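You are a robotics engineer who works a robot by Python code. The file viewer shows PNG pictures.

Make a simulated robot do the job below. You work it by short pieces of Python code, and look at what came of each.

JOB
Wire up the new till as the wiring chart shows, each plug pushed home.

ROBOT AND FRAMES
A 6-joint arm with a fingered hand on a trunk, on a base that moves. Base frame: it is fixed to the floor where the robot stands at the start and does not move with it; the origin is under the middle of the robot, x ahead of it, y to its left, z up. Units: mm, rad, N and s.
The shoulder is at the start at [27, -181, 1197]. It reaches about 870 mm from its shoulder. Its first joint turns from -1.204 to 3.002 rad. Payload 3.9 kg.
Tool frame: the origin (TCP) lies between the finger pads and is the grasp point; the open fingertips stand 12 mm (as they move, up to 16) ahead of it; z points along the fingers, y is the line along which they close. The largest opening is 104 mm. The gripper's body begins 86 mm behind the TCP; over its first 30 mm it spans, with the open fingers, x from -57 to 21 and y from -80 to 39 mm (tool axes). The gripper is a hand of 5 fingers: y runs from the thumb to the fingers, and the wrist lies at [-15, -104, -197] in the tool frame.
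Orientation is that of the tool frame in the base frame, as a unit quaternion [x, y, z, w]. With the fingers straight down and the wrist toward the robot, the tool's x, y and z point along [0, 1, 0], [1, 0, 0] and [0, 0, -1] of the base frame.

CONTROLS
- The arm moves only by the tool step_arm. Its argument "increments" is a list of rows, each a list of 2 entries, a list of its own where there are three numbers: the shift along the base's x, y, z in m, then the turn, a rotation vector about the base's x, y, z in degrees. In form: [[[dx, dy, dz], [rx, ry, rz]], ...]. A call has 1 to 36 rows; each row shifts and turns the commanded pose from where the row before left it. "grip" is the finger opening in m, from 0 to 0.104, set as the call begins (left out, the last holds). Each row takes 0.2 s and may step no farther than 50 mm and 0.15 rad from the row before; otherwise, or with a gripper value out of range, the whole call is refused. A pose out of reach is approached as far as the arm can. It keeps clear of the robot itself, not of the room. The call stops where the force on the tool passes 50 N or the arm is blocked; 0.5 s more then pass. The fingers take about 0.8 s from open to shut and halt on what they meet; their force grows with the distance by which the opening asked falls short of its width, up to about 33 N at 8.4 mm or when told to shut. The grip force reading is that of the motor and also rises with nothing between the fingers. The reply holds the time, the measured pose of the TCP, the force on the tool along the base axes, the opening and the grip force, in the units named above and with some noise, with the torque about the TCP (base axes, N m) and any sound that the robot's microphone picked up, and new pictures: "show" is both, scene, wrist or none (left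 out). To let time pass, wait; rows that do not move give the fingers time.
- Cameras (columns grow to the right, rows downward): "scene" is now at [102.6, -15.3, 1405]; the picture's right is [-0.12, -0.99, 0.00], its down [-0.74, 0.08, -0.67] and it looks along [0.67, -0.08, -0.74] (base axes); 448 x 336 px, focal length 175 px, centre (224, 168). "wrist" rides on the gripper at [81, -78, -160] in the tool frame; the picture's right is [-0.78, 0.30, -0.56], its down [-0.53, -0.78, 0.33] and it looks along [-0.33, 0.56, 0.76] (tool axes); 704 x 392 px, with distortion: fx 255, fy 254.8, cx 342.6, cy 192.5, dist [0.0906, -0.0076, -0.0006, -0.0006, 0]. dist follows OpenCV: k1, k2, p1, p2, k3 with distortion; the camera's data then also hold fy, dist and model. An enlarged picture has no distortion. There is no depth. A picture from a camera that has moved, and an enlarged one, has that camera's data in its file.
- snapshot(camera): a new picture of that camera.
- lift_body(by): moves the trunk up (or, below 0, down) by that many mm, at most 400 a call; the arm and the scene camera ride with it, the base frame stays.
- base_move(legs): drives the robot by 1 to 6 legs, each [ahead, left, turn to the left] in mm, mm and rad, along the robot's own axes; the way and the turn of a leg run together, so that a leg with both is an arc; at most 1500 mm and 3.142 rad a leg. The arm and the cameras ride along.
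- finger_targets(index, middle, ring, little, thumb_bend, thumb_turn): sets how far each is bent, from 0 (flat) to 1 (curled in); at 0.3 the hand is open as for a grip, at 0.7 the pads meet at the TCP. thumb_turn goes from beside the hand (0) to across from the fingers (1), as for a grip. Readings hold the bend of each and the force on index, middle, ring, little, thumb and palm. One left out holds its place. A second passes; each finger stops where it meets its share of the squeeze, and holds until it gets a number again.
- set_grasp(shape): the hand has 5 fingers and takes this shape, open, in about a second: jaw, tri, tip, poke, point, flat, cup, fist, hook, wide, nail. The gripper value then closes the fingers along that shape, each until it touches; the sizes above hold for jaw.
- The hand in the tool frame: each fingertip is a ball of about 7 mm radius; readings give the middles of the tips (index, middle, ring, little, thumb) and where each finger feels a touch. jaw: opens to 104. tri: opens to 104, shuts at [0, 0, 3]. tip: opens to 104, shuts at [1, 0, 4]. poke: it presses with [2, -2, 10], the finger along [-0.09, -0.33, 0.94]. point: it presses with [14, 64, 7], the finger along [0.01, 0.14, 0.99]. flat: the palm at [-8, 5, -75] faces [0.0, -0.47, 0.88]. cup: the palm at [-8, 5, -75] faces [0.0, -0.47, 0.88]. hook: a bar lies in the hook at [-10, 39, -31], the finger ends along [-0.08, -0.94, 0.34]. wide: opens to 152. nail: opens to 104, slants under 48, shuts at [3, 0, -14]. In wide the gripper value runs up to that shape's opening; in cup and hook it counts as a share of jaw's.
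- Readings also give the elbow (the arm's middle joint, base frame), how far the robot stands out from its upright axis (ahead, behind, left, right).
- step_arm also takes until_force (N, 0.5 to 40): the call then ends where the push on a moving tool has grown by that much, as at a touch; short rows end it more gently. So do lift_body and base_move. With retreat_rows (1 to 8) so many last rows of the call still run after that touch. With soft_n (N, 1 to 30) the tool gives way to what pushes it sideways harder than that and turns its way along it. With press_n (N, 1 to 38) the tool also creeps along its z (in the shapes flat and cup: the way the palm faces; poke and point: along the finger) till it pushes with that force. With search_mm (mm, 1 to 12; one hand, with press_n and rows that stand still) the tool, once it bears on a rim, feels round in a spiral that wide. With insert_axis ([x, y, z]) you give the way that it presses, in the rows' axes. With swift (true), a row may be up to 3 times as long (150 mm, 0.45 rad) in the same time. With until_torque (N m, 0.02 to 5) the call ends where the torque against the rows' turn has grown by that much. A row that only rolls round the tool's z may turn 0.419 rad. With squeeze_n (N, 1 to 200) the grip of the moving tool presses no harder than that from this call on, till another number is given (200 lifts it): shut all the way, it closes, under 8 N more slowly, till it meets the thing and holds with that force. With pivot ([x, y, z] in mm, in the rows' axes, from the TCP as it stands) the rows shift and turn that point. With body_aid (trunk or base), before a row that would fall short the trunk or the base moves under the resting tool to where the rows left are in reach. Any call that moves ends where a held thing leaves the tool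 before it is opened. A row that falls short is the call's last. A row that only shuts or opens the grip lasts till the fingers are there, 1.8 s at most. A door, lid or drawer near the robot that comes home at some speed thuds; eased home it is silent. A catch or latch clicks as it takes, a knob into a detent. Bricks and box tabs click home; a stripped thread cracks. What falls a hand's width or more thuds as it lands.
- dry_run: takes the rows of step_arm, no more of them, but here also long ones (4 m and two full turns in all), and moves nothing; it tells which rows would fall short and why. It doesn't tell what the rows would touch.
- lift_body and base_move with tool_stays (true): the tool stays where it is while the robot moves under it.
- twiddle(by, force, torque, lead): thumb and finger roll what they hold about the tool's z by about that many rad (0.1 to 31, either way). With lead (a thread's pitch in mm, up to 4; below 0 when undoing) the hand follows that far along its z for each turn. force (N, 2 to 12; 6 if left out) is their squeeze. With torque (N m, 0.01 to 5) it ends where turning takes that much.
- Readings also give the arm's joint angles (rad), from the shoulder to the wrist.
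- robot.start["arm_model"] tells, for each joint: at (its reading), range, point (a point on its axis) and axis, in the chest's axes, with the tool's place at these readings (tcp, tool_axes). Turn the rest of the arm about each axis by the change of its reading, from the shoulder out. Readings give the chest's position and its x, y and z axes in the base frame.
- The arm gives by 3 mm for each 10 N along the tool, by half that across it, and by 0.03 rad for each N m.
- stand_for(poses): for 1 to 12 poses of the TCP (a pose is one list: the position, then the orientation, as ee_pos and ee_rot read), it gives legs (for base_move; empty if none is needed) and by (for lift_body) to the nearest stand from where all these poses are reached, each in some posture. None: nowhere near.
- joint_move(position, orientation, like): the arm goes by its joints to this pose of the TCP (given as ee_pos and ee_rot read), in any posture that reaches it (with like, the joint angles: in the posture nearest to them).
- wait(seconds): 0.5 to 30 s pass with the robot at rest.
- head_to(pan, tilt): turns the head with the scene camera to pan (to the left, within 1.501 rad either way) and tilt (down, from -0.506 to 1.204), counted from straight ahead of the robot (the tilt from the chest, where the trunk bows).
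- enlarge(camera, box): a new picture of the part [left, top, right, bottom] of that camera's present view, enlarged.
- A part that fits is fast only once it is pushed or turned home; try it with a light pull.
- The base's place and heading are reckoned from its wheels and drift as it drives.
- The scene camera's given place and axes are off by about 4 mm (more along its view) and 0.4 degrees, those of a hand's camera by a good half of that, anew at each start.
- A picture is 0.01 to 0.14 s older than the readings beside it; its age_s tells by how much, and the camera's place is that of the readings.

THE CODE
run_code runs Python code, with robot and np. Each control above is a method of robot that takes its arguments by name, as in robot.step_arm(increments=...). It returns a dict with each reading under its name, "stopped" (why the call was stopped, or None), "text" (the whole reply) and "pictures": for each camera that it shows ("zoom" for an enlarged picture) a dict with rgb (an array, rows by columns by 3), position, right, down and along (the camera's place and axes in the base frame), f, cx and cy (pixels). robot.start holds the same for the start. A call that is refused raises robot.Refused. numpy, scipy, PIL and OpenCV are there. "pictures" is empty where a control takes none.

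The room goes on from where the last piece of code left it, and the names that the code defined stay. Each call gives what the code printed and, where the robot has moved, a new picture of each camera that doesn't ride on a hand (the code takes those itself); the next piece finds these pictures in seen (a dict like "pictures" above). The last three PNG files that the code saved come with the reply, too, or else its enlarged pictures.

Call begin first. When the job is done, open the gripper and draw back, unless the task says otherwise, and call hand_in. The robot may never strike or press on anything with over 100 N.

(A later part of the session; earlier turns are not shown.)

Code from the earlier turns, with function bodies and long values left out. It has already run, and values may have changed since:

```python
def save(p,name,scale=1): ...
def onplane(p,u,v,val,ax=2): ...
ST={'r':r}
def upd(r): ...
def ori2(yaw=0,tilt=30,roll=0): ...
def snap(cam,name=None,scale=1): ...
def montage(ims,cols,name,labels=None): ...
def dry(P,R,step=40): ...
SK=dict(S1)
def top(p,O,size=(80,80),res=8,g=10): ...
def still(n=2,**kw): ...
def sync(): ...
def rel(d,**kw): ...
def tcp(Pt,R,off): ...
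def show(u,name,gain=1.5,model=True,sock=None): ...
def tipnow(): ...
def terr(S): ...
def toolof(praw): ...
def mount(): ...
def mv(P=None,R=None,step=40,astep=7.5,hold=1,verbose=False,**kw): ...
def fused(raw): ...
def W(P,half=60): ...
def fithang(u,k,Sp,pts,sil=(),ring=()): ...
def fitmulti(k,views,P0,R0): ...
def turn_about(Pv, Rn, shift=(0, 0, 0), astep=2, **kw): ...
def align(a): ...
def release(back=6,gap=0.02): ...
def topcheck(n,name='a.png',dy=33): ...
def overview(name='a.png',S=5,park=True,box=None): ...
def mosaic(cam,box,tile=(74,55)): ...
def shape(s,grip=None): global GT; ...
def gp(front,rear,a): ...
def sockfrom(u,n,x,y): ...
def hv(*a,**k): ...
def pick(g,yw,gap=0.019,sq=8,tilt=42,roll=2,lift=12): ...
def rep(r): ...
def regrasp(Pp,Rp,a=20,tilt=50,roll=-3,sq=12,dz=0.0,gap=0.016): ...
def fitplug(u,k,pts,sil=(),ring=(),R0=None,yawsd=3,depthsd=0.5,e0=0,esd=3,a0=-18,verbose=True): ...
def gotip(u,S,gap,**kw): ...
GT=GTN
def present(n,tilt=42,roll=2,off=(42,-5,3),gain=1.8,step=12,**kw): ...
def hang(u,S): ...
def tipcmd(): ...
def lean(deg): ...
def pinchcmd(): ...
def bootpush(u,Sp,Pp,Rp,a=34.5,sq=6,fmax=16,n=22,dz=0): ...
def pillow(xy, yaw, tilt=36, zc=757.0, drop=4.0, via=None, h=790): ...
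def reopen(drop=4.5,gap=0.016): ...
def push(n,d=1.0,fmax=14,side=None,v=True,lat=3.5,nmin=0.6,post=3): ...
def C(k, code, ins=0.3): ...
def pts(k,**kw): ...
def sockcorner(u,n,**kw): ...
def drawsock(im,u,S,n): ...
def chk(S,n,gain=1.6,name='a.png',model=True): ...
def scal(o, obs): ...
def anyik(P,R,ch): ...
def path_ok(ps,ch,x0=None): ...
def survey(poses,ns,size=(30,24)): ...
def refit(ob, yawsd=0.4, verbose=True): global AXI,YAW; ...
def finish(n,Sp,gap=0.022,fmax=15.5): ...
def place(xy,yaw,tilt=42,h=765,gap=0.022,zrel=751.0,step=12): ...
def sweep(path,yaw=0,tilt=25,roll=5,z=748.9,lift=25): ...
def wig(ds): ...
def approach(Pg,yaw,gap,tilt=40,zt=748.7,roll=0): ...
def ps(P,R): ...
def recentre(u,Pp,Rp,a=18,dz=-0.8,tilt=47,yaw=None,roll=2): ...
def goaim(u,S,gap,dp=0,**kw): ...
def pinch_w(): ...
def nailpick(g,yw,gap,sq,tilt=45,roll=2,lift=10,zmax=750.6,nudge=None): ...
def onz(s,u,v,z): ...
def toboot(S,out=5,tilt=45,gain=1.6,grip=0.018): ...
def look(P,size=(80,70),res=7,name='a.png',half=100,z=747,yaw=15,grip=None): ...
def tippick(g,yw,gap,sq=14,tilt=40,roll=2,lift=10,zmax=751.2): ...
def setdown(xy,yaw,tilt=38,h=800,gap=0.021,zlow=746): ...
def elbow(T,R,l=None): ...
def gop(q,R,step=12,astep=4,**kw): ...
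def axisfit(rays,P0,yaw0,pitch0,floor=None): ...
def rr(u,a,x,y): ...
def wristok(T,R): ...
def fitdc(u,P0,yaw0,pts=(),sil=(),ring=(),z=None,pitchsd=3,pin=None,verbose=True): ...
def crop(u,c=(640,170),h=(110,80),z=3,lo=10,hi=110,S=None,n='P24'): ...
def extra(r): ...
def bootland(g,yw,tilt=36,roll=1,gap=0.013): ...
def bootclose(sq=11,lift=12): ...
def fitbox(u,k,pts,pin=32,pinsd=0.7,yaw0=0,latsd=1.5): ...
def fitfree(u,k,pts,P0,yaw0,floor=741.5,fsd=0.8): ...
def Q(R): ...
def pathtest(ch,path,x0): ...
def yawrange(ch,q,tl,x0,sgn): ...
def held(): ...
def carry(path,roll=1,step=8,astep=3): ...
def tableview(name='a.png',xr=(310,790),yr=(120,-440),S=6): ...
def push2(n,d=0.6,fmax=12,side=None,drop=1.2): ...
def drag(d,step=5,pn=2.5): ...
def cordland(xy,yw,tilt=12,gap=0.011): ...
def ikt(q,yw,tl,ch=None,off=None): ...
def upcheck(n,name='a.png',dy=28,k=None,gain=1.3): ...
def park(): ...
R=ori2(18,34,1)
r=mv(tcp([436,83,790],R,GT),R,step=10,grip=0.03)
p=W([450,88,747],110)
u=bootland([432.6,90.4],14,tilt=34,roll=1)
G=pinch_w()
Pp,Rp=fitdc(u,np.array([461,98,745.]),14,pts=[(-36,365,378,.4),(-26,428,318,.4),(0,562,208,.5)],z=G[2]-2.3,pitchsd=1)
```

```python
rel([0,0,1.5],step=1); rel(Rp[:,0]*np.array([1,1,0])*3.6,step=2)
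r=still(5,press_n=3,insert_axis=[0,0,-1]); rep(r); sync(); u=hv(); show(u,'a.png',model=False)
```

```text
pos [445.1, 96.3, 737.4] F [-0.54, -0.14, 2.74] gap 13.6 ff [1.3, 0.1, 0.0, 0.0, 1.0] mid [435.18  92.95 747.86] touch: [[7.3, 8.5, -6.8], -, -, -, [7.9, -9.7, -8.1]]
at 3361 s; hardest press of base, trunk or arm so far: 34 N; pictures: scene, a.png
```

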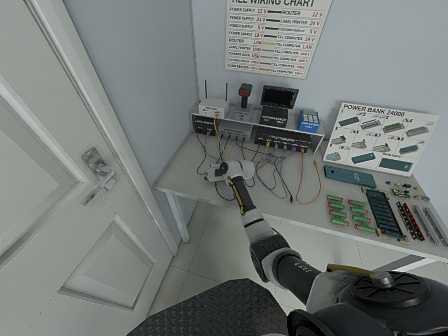

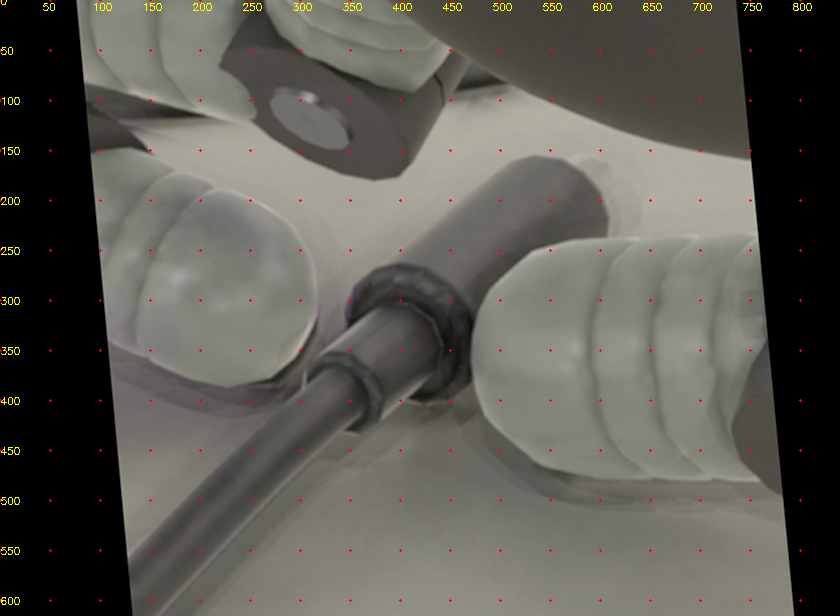

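```python
rel([0,0,1.5],step=1); rel(Rp[:,0]*np.array([1,1,0])*1.6+Rp[:,1]*np.array([1,1,0])*0.7,step=2)
r=still(5,press_n=3,insert_axis=[0,0,-1]); rep(r); sync(); u2=hv()
u3,u4=bootclose(sq=10,lift=12)
montage([show(x,None,model=False,gain=1.5) for x in (u2,u4)],2,'a.png')
```

```text
pos [448.0, 96.6, 737.2] F [-0.4, -0.07, 2.43] gap 13.4 ff [2.0, 0.0, 0.1, 0.1, 2.2] mid [437.76  93.74 748.67] touch: [[7.0, 8.6, -6.7], -, -, -, [8.0, -9.7, -8.9]] 
pos [447.1, 97.5, 738.8] F [0.04, 0.86, 3.31] gap 6.0 ff [12.2, 0.0, 0.0, 0.1, 7.8] mid [436.71  92.69 747.95] touch: [[3.3, 5.3, -7.7], -, -, -, [0.4, -6.5, -9.1]] 
pos [447.0, 96.7, 748.6] F [-0.3, 1.3, -0.7] gap 5.8 ff [3.4, 0.0, 0.0, 0.0, 3.5] mid [437.14  92.09 758.07] touch: [[0.5, 3.8, -8.6], -, -, -, [1.4, -7.0, -8.7]]
at 3368 s; hardest press of base, trunk or arm so far: 34 N; pictures: scene, a.png
```

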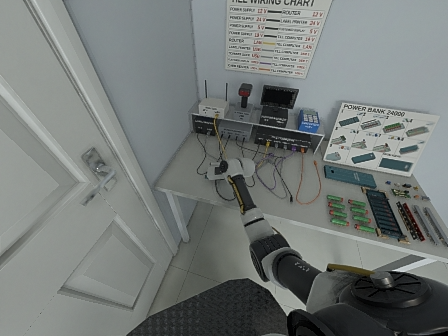

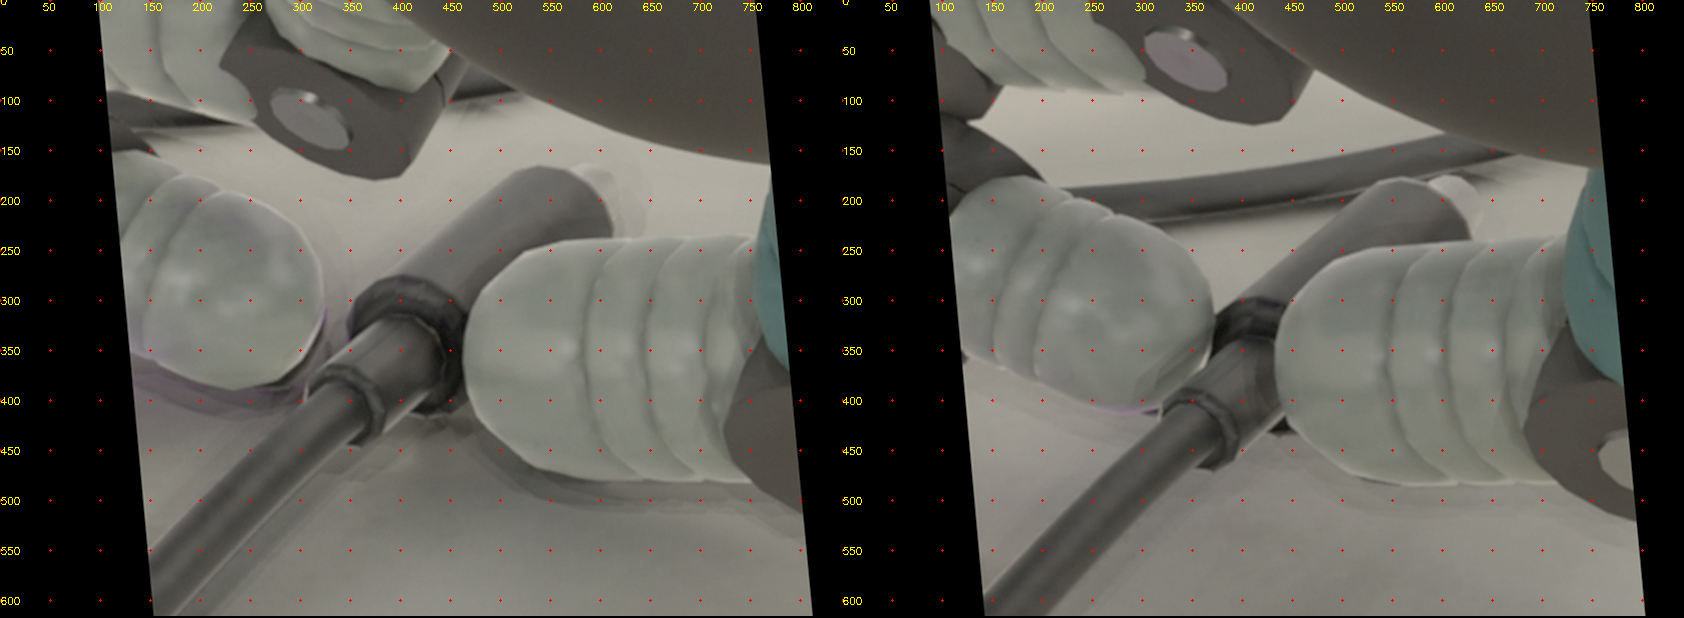

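```python
r=rel([0,0,-14],step=2,until_force=2.0); r=still(5,grip=0.013); sync(); rel([0,0,1.2],step=1); rel(-Rp[:,0]*np.array([1,1,0])*1.8,step=2)
r=still(5,press_n=3,insert_axis=[0,0,-1]); rep(r); sync(); u=hv(); show(u,'a.png',model=False)
```

```text
pos [444.6, 96.8, 737.9] F [0.85, -0.27, 1.64] gap 13.2 ff [1.3, 0.0, 0.0, 0.1, 2.6] mid [434.91  94.61 748.7 ] touch: [[7.5, 9.3, -6.7], -, -, -, [8.2, -9.0, -7.8]]
at 3374 s; hardest press of base, trunk or arm so far: 34 N; pictures: scene, a.png
```

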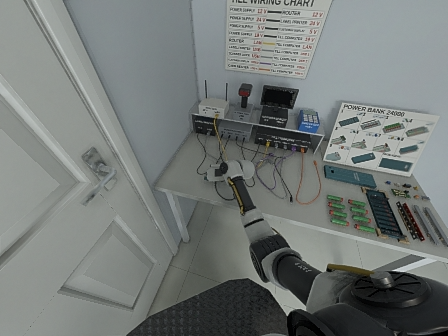

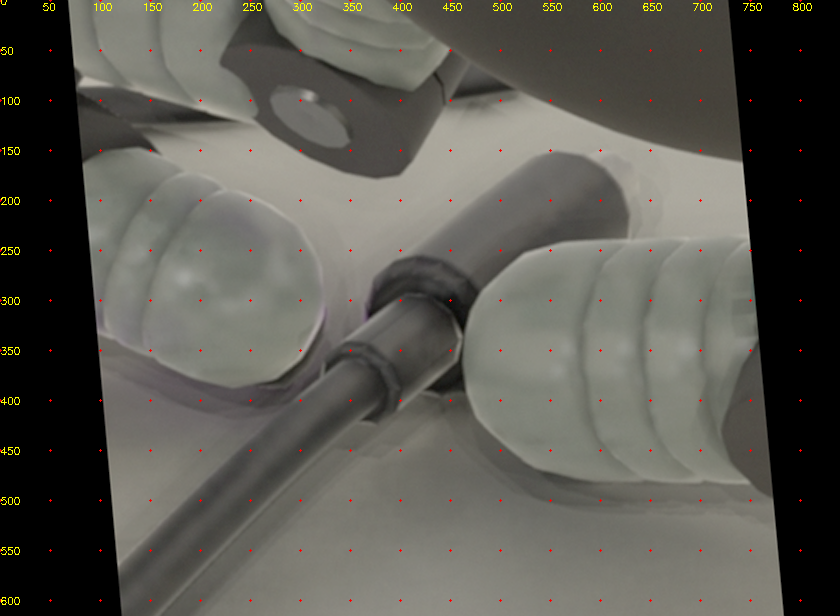

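```python
rel([0,0,1.5],step=1); rel(Rp[:,0]*np.array([1,1,0])*1.5,step=2)
r=still(5,press_n=3,insert_axis=[0,0,-1]); rep(r); sync(); u=hv(); show(u,'a.png',model=False)
```

```text
pos [445.4, 97.7, 738.1] F [-0.73, -0.6, 2.33] gap 13.5 ff [1.4, 0.0, 0.0, 0.0, 1.8] mid [435.77  94.83 748.88] touch: [[6.7, 9.3, -6.8], -, -, -, [8.1, -10.4, -7.9]]
at 3377 s; hardest press of base, trunk or arm so far: 34 N; pictures: scene, a.png
```

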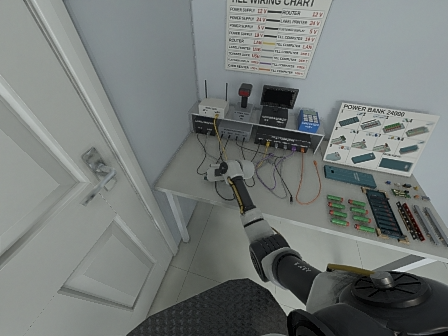

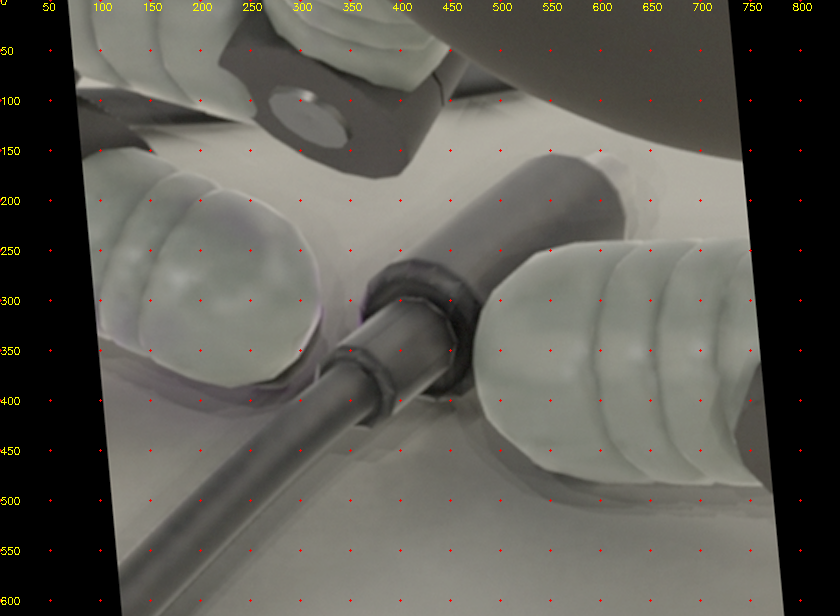

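```python
rel([0,0,1.5],step=1); rel(Rp[:,0]*np.array([1,1,0])*1.2,step=2)
r=still(5,press_n=3,insert_axis=[0,0,-1]); rep(r); sync(); u2=hv()
u3,u4=bootclose(sq=11,lift=12)
montage([show(x,None,model=False,gain=1.5) for x in (u2,u4)],2,'a.png')
```

```text
pos [448.7, 98.0, 739.0] F [-0.27, 0.04, 2.63] gap 13.9 ff [1.3, 0.0, 0.0, 0.0, 2.9] mid [439.04  95.21 749.47] touch: [[7.4, 8.7, -7.2], -, -, -, [7.8, -9.0, -7.7]] 
pos [449.1, 98.8, 738.4] F [0.38, 0.7, 3.46] gap 6.7 ff [11.2, 0.0, 0.1, 0.0, 7.8] mid [438.01  94.6  747.74] touch: [[2.8, 4.5, -7.7], -, -, -, [-1.3, -6.0, -8.6]] 
pos [448.9, 97.4, 748.0] F [0.0, -0.4, 0.4] gap 5.5 ff [4.4, 0.1, 0.0, 0.0, 4.4] mid [438.51  93.02 757.42] touch: [[0.4, 4.9, -7.6], -, -, -, [0.6, -7.2, -8.1]]
at 3385 s; hardest press of base, trunk or arm so far: 34 N; pictures: scene, a.png
```

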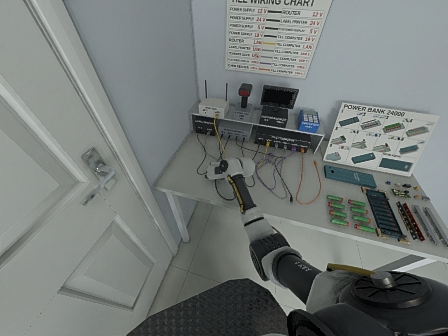

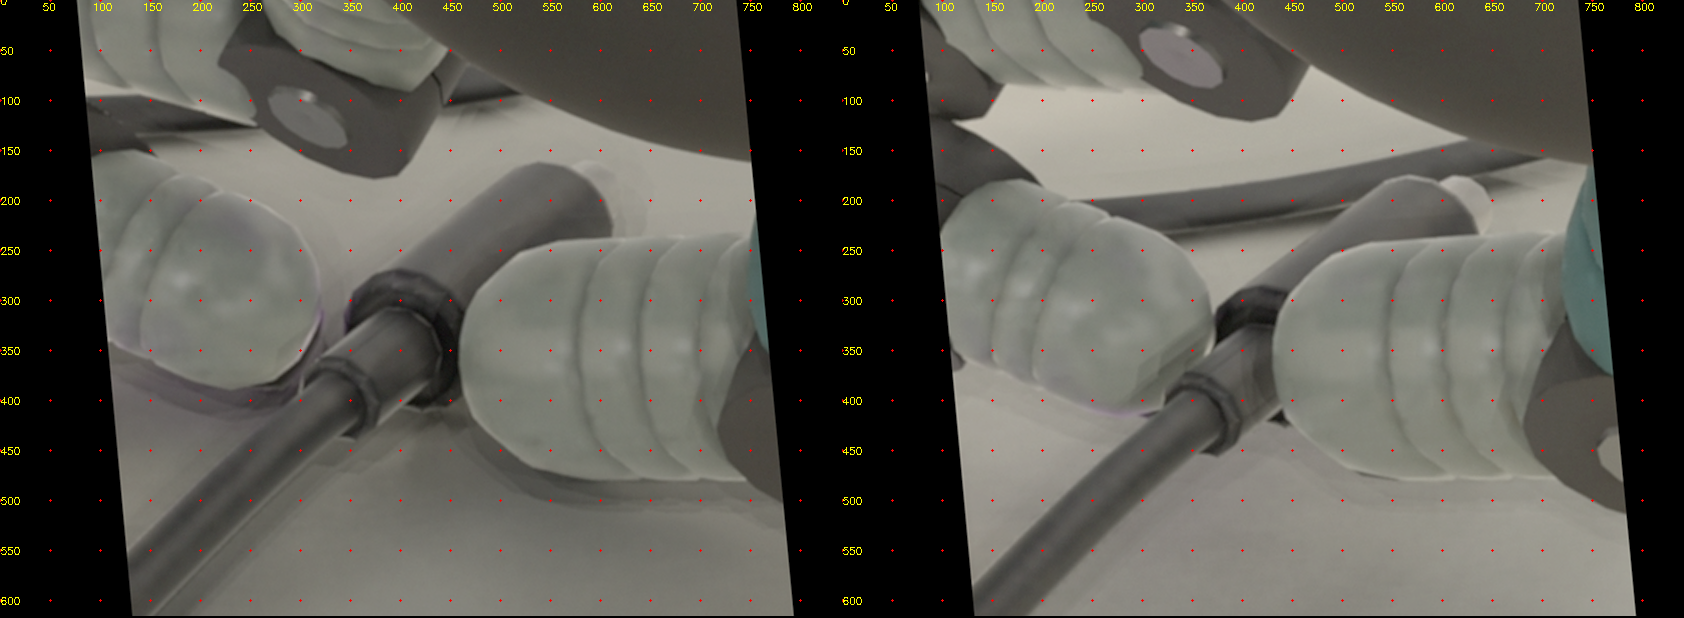

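```python
r=still(2,grip=0.0,squeeze_n=12); rep(r)
ok=carry([([450,95,790],20,34),([490,100,815],27,34)],step=6,astep=2.5)
if ok:
    r=upd(robot.base_move(legs=[[50,0,-0.165],[170,0,0]],tool_stays=True)); sync(); print(r['stopped'],r['robot x, y, heading']); rep(r)
u=hv(); show(u,'a.png',model=False)
```

```text
pos [448.8, 97.5, 748.0] F [0.06, -0.19, -0.02] gap 5.5 ff [4.4, 0.0, 0.0, 0.0, 4.3] mid [438.41  93.12 757.42] touch: [[0.5, 3.8, -7.9], -, -, -, [-0.2, -7.5, -8.4]] 
[450, 95, 790] 20 gap 5.5 4.5 4.4 [-0.5, 0.0, -0.2] 
[490, 100, 815] 27 gap 5.5 4.3 4.3 [0.2, -0.7, -0.7] 
None [10.0, 12.3, 0.435]
pos [499.5, 109.6, 802.9] F [1.6, -0.5, -0.8] gap 6.0 ff [4.2, 0.0, 0.0, 0.0, 4.2] mid [490.53 103.29 812.85] touch: [[0.1, 4.0, -8.2], -, -, -, [-0.9, -7.8, -8.4]]
at 3395 s; hardest press of base, trunk or arm so far: 34 N; pictures: scene, a.png
```

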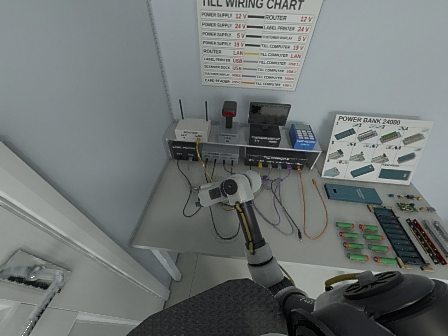

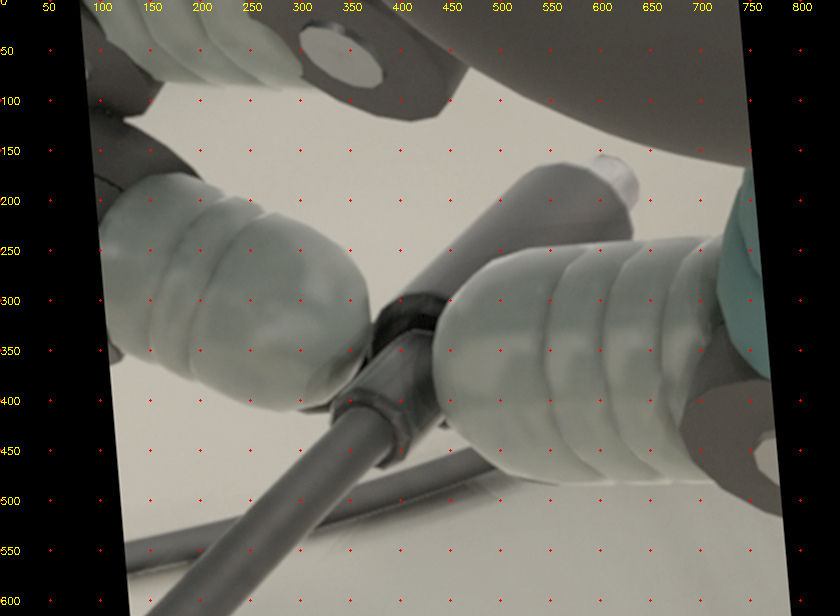

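```python
ok=carry([([540,170,860],32,34),([610,230,885],22,34),([665,245,895],5,35)],step=7,astep=2.5)
u=hv(); s=snap('wrist'); montage([show(u,None,model=False),np.ascontiguousarray(s['rgb'])],2,'a.png')
```

```text
[540, 170, 860] 32 gap 5.6 4.4 4.4 [-1.3, -0.3, -0.2] 
[610, 230, 885] 22 gap 5.5 4.3 4.2 [0.2, -1.3, -0.6] 
[665, 245, 895] 5 gap 5.6 4.1 4.3 [-0.2, 0.1, -0.2]
at 3404 s; hardest press of base, trunk or arm so far: 34 N; pictures: scene, a.png
```

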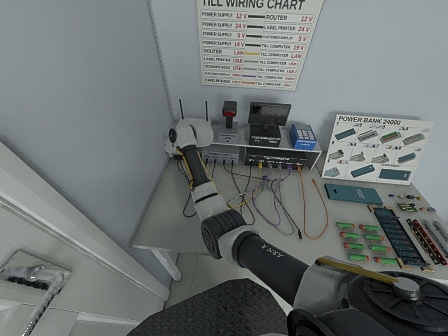

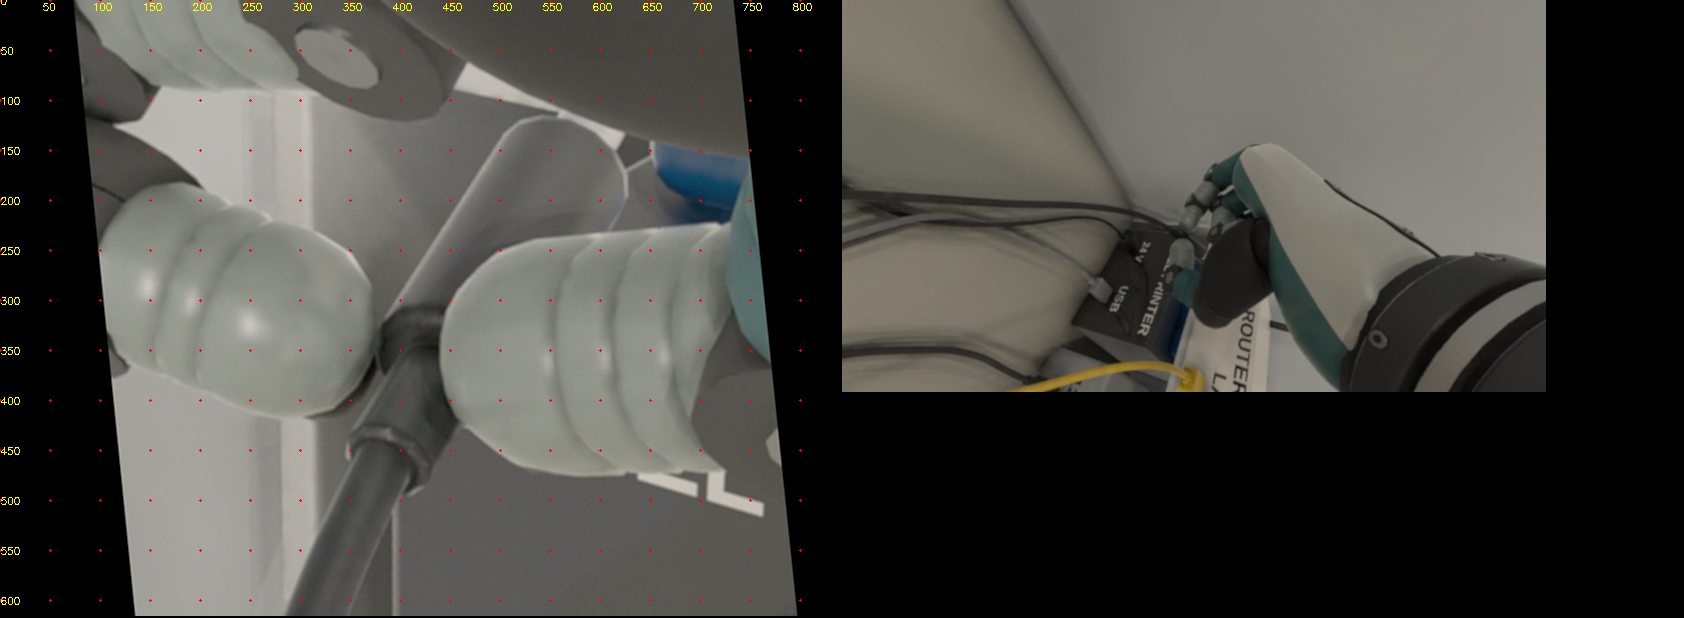

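```python
r=gop([708,243,884],ori2(-3,34,1),step=5,astep=2.5,until_force=2.5); rep(r)
u=hv(size=(70,56),res=14); save(dict(rgb=drawsock(show(u,None,model=False,gain=1.2),u,SK['R12'],'R12')),'a.png')
```

```text
pos [719.5, 244.7, 875.3] F [-0.6, -0.1, -0.1] gap 5.6 ff [4.3, 0.0, 0.1, 0.0, 4.6] mid [707.9  243.06 885.48] touch: [[0.3, 3.6, -8.4], -, -, -, [-0.9, -7.2, -8.4]]
at 3407 s; hardest press of base, trunk or arm so far: 34 N; pictures: scene, a.png
```

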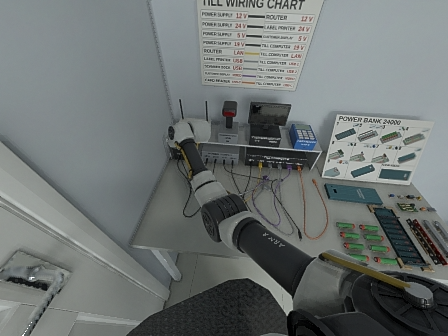

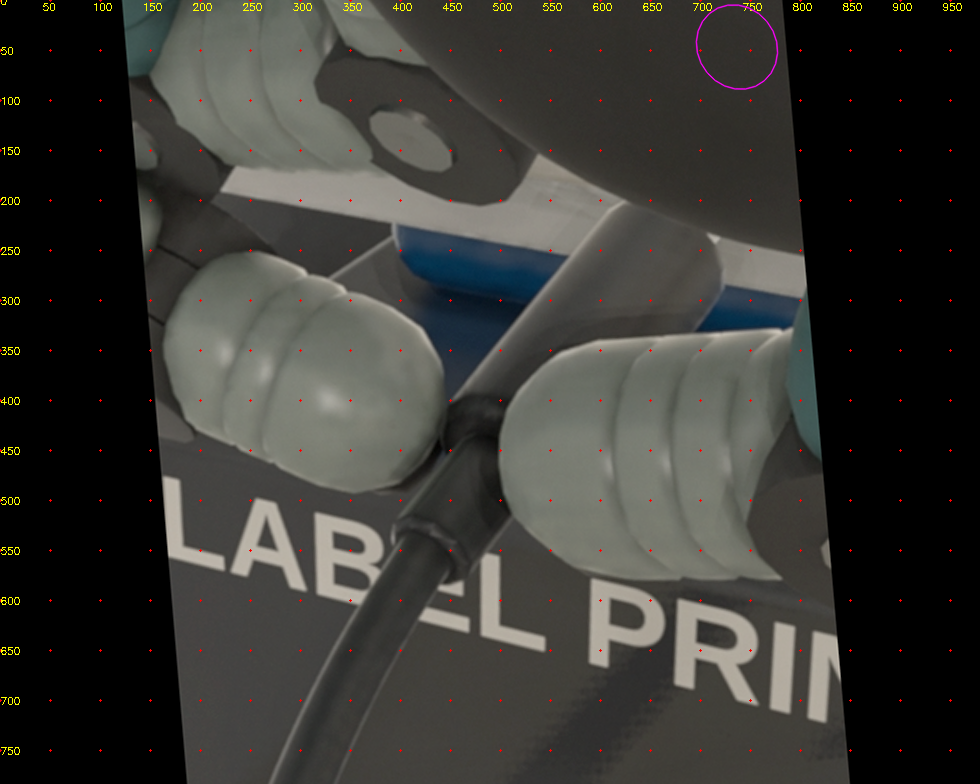

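```python
Pp,Rp=fitdc(u,np.array([736,241,890.]),-5,pts=[(-36,432,552,.4),(-26,505,462,.6),(0,658,262,.6)],sil=[(470,378),(605,214),(700,322)],pin=29,pitchsd=30)
im0=show(u,None,gain=1.2)
u2=hv(size=(70,56),res=14,wait=3); rep(ST['r'])
montage([im0[100:700,250:850],show(u2,None,gain=1.2)[100:700,250:850]],2,'a.png')
print([onplane(u,x,y,770.4,0).round(1) for x,y in ((222,192),(400,226),(803,297))])
```

```text
front [736.6 239.9 886.3  -4.8  15.6] pinch in plug [-28.9   0.7   6.2] res [ 0.  -0.3 -0.6  0.1 -0.  -0.2  0.5  0.3  0.4  0.1  0.5]
pos [719.1, 244.8, 875.2] F [-0.2, -0.13, -0.23] gap 6.2 ff [4.3, 0.0, 0.0, 0.1, 4.5] mid [708.05 243.67 885.86] touch: [[-0.8, 4.1, -8.1], -, -, -, [-0.8, -7.1, -8.2]] 
[array([770.4, 299.7, 871.4]), array([770.4, 279.7, 871. ]), array([770.4, 238.5, 870.7])]
at 3410 s; hardest press of base, trunk or arm so far: 34 N; pictures: scene, a.png
```

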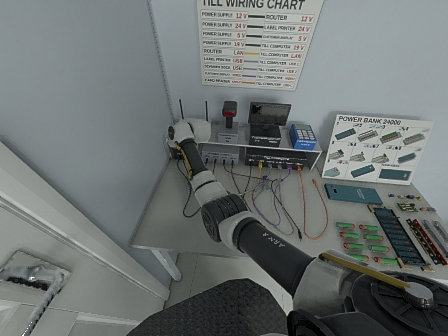

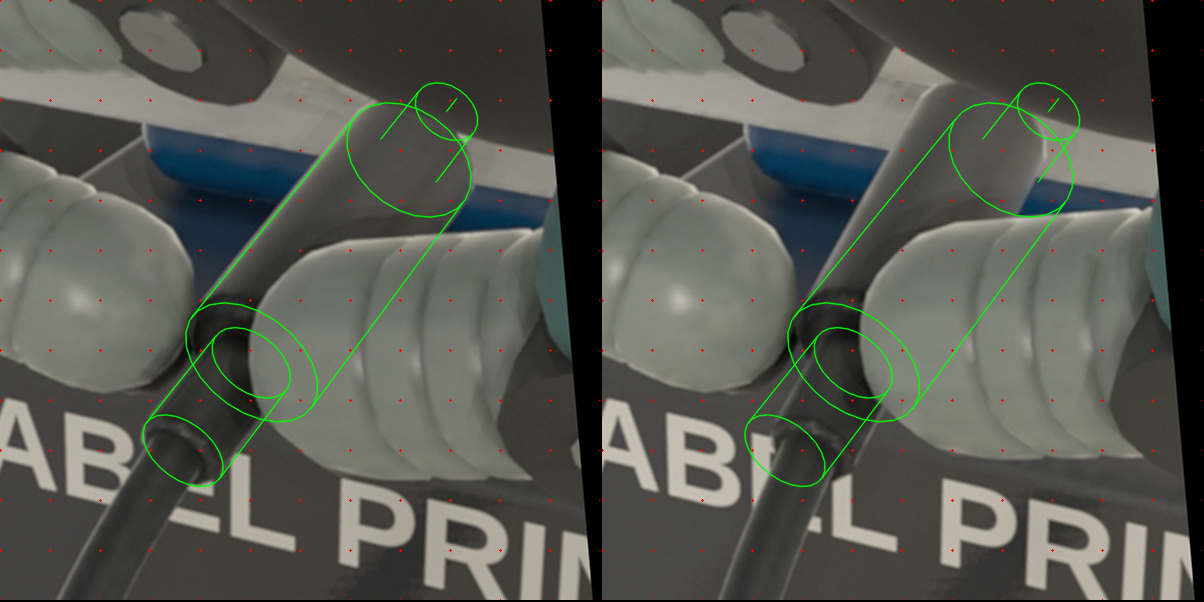

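```python
R=ori2(-3,34,1); obs=[]
for q in ([716,236,912],):
    r=gop(q,R,step=8); u=hv(size=(70,56),res=14,wait=0.5); obs.append(u); rep(r)
save(dict(rgb=drawsock(show(u,None,model=False,gain=1.2),u,SK['R12'],'R12')),'a.png')
```

```text
pos [727.3, 237.0, 901.3] F [-0.6, 0.5, -0.2] gap 6.2 ff [4.2, 0.1, 0.0, 0.1, 4.4] mid [716.25 235.87 911.56] touch: [[-1.2, 3.6, -8.6], -, -, -, [-0.5, -6.8, -8.2]]
at 3412 s; hardest press of base, trunk or arm so far: 34 N; pictures: scene, a.png
```

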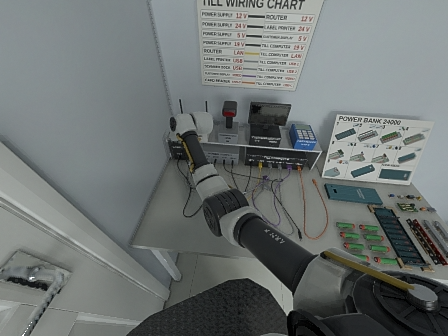

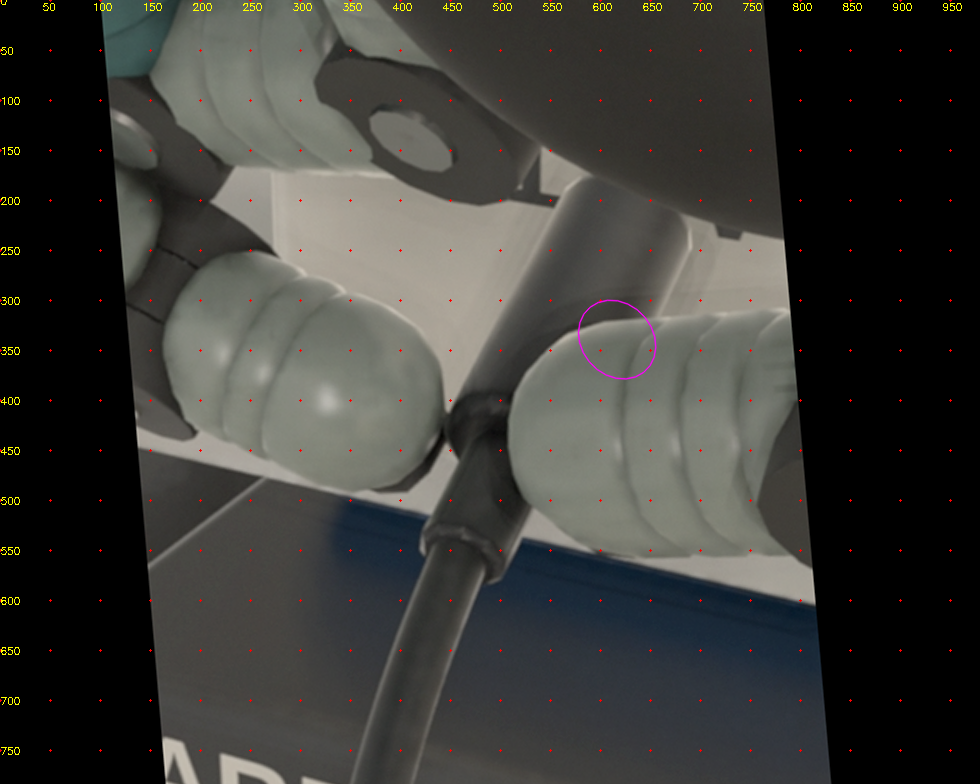

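```python
for X in (764,767,770,773,776):
    print(X,[onplane(u2,x,y,X,0).round(1).tolist() for x,y in ((222,192),(803,297))],[onplane(u,x,y,X,0).round(1).tolist() for x,y in ((137,447),(815,605))])
r=gop([720,221,907],R,step=8); u=hv(size=(70,56),res=14,wait=0.5); rep(r)
save(dict(rgb=drawsock(show(u,None,model=False,gain=1.2),u,SK['R12'],'R12')),'a.png')
```

```text
764 [[764.0, 295.8, 874.2], [764.0, 236.5, 873.5]] [[764.0, 294.2, 875.8], [764.0, 223.7, 874.5]]
767 [[767.0, 297.6, 872.9], [767.0, 237.5, 872.2]] [[767.0, 296.2, 874.1], [767.0, 224.6, 872.8]]
770 [[770.0, 299.4, 871.6], [770.0, 238.4, 870.9]] [[770.0, 298.2, 872.4], [770.0, 225.5, 871.0]]
773 [[773.0, 301.2, 870.4], [773.0, 239.4, 869.6]] [[773.0, 300.1, 870.7], [773.0, 226.4, 869.3]]
776 [[776.0, 303.0, 869.1], [776.0, 240.3, 868.3]] [[776.0, 302.1, 868.9], [776.0, 227.3, 867.6]]
pos [732.1, 221.2, 897.6] F [-0.3, 0.0, 0.4] gap 6.2 ff [4.3, 0.0, 0.1, 0.0, 4.4] mid [721.18 220.13 908.69] touch: [[-1.4, 4.3, -8.1], -, -, -, [-0.6, -7.5, -7.5]]
at 3414 s; hardest press of base, trunk or arm so far: 34 N; pictures: scene, a.png
```

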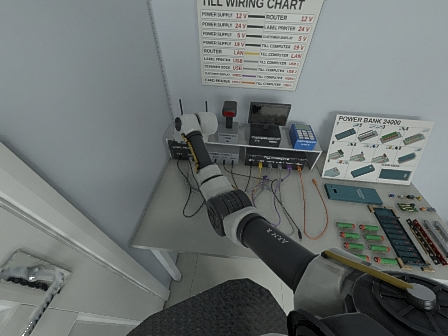

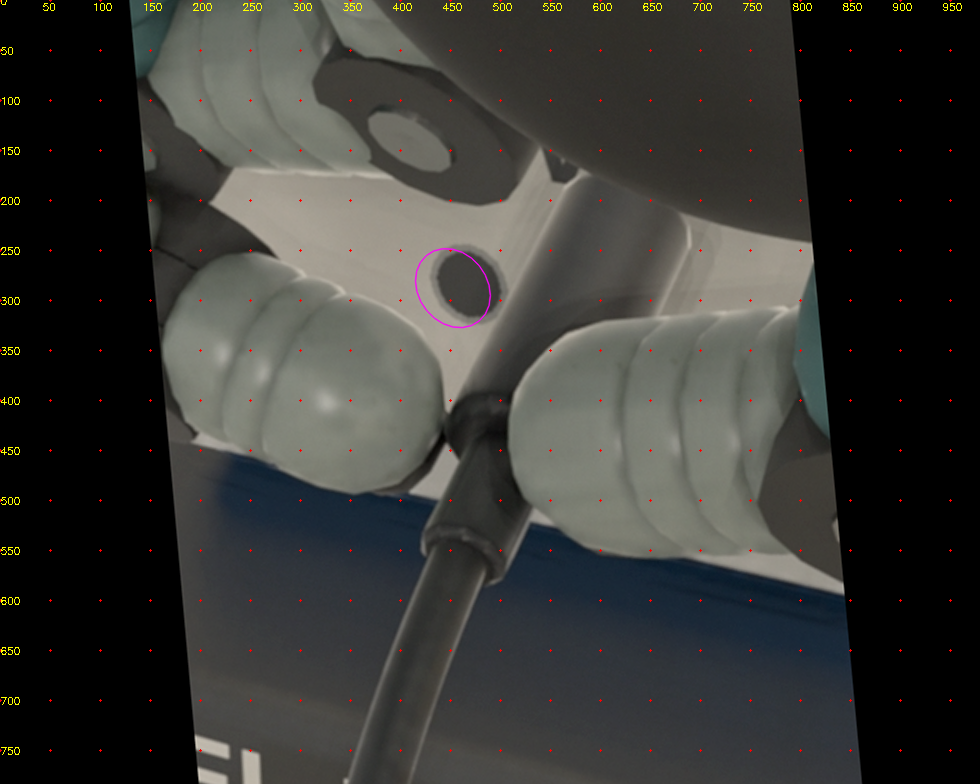

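```python
print([onplane(u,468,284,X,0).round(1) for X in (771,773,775)])
Pp,Rp=fitdc(u,np.array([748,222,910.]),3,pts=[(-36,465,557,.4),(-26,512,458,.6),(0,628,232,.6)],sil=[(462,385),(555,212),(668,300)],pin=29,pitchsd=30)
r=gop([722,245,857],R,step=10); r=gop([739,245,857],R,step=3,until_force=1.5); rep(r); ua=hv(wait=0)
r=gop([739,245,866],R,step=2,until_force=1.5); rep(r); ub=hv(wait=0.5)
montage([show(x,None,model=False,gain=1.3) for x in (ua,ub)],2,'a.png')
```

```text
[array([771. , 244.3, 894.1]), array([773. , 245.3, 893.2]), array([775. , 246.2, 892.3])]
front [750.3 220.8 910.6   3.4  19.7] pinch in plug [-28.9   1.3   7.6] res [-0.4 -0.2 -0.  -0.1 -0.5 -0.3  0.7  0.3  0.2  0.1  0.7]
pos [750.6, 245.6, 845.7] F [0.6, -0.8, 0.9] gap 6.5 ff [4.8, 0.0, 0.0, 0.0, 5.0] mid [739.63 244.44 856.44] touch: [[-0.8, 3.3, -8.3], -, -, -, [-1.4, -7.1, -8.3]] 
pos [751.7, 246.7, 856.2] F [-0.7, -0.3, -0.4] gap 6.5 ff [4.7, 0.0, 0.0, 0.1, 5.0] mid [740.89 245.94 866.12] touch: [[-1.4, 4.0, -7.6], -, -, -, [-1.3, -6.7, -7.9]]
at 3419 s; hardest press of base, trunk or arm so far: 34 N; pictures: scene, a.png
```

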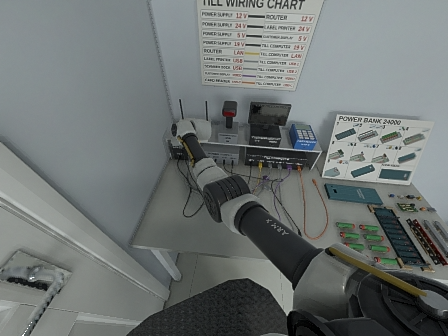

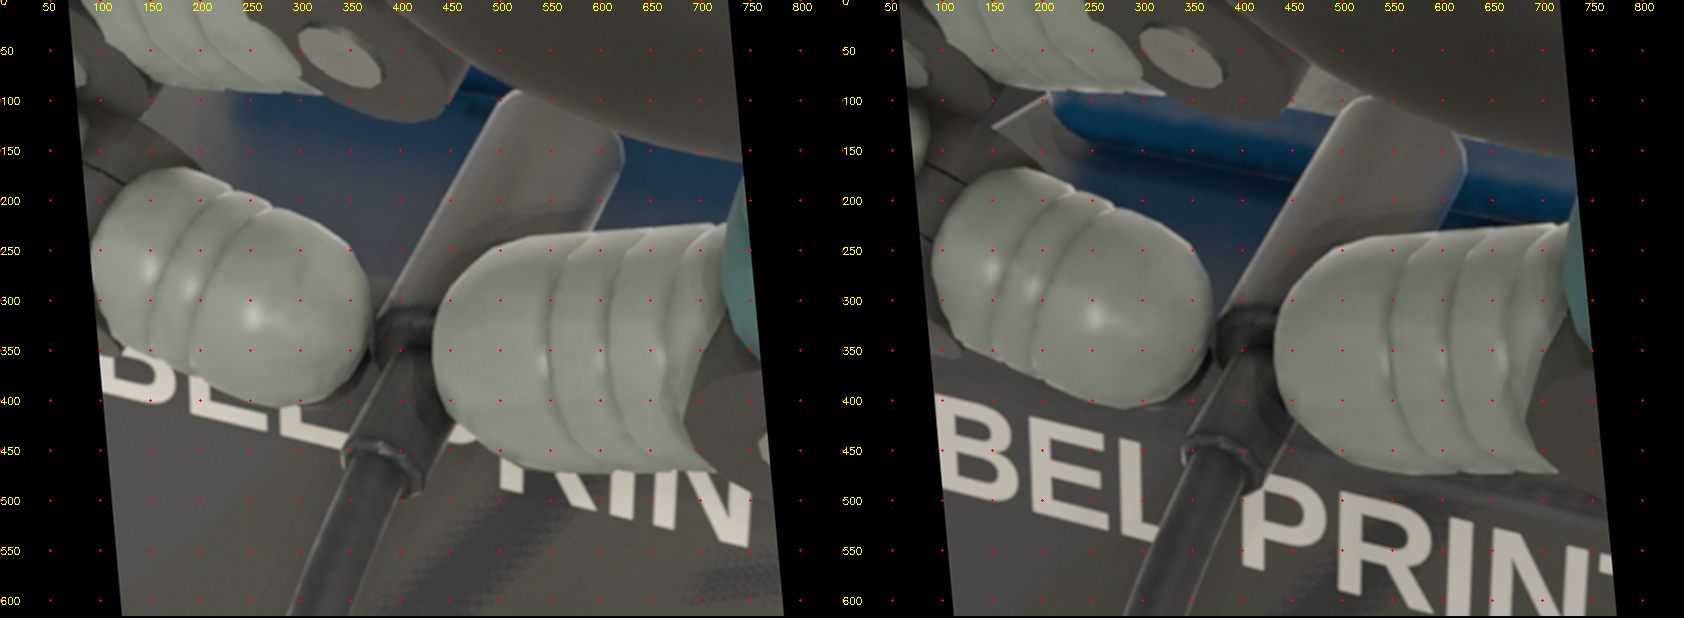

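```python
ims=[]
for k in range(2):
    r=rel([0,0,4],step=2,until_force=1.8); rep(r); u=hv(wait=0); ims.append(show(u,None,model=False,gain=1.3))
    if r['stopped']: break
montage(ims,2,'a.png')
```

```text
pos [750.5, 245.4, 860.1] F [0.1, -0.2, 0.5] gap 6.5 ff [4.6, 0.0, 0.0, 0.1, 4.5] mid [739.69 244.64 870.02] touch: [[-0.8, 3.6, -7.5], -, -, -, [-1.3, -5.6, -8.3]] 
pos [748.7, 245.5, 864.0] F [-0.9, -0.4, -0.1] gap 6.5 ff [3.8, 0.1, 0.0, 0.0, 3.9] mid [737.89 244.74 873.92] touch: [[-0.3, 4.4, -8.4], -, -, -, [-0.9, -6.9, -8.3]]
at 3422 s; hardest press of base, trunk or arm so far: 34 N; pictures: scene, a.png
```

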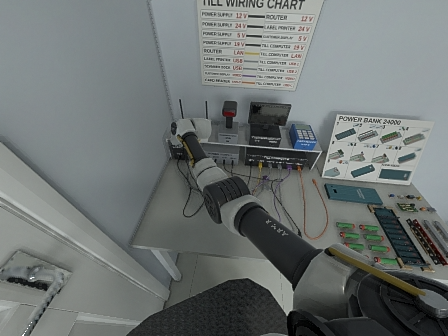

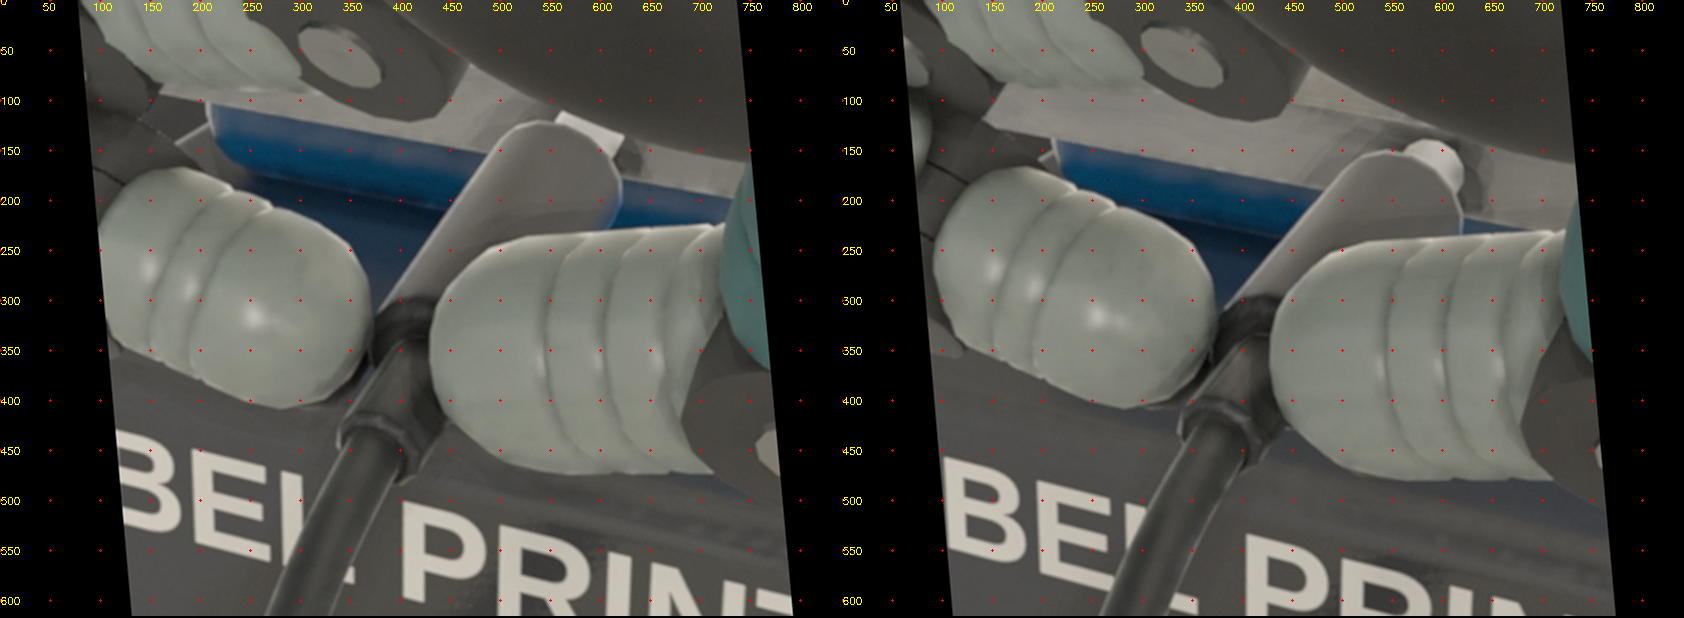

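```python
ims=[]
r=rel([2.0,0,0],step=1,until_force=1.5); rep(r); u=hv(wait=0); ims.append(show(u,None,model=False,gain=1.3))
r=rel([0,0,3],step=1.5,until_force=1.8); rep(r); u=hv(wait=0); ims.append(show(u,None,model=False,gain=1.3))
montage(ims,2,'a.png')
```

```text
pos [750.2, 244.3, 863.7] F [0.7, 0.0, 0.7] gap 1.7 ff [0.0, 0.0, 0.1, 0.0, 0.1] mid [738.34 243.12 875.15]  ["stopped in row 2: the force on the tool changed by as much as was asked; the commanded pose now lies on the row's line, as far along as the tool got"]
pos [750.7, 245.3, 866.0] F [-0.2, 0.3, 0.1] gap 0.3 ff [0.0, 0.1, 0.0, 0.0, 0.1] mid [739.18 243.98 875.4 ]
at 3425 s; hardest press of base, trunk or arm so far: 34 N; pictures: scene, a.png
```

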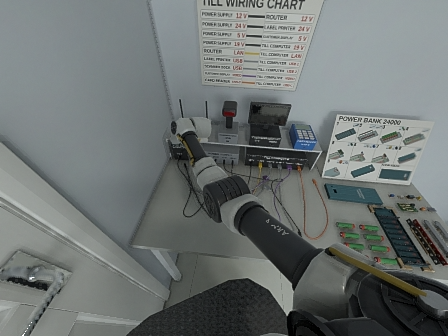

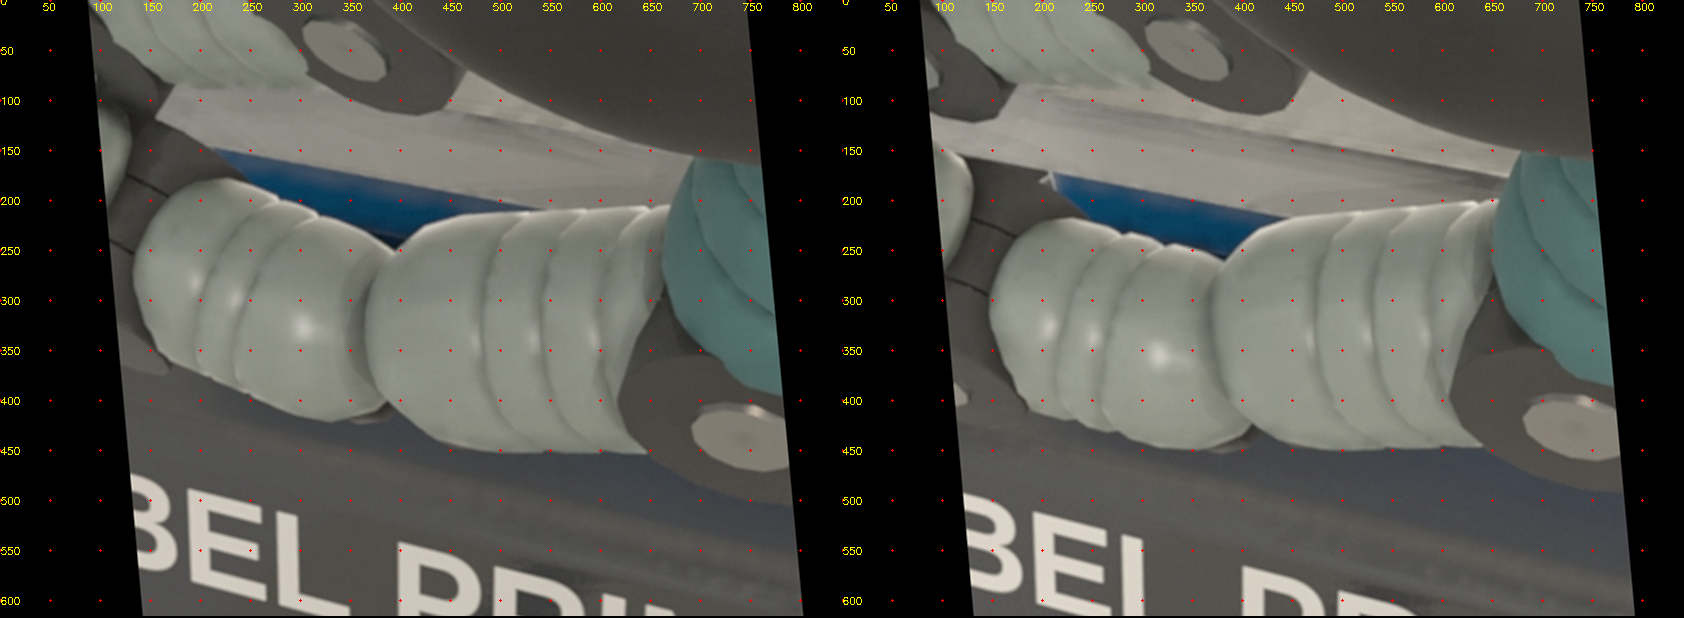

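```python
print(extra(ST['r']))
rel([-40,0,10],step=10); r=still(3,grip=0.03); mv([660,240,900],ori2(10,25),step=15)
park(); o=overview('a.png',S=6,park=False)
```

```text
[]
at 3435 s; hardest press of base, trunk or arm so far: 34 N; pictures: scene, a.png
```

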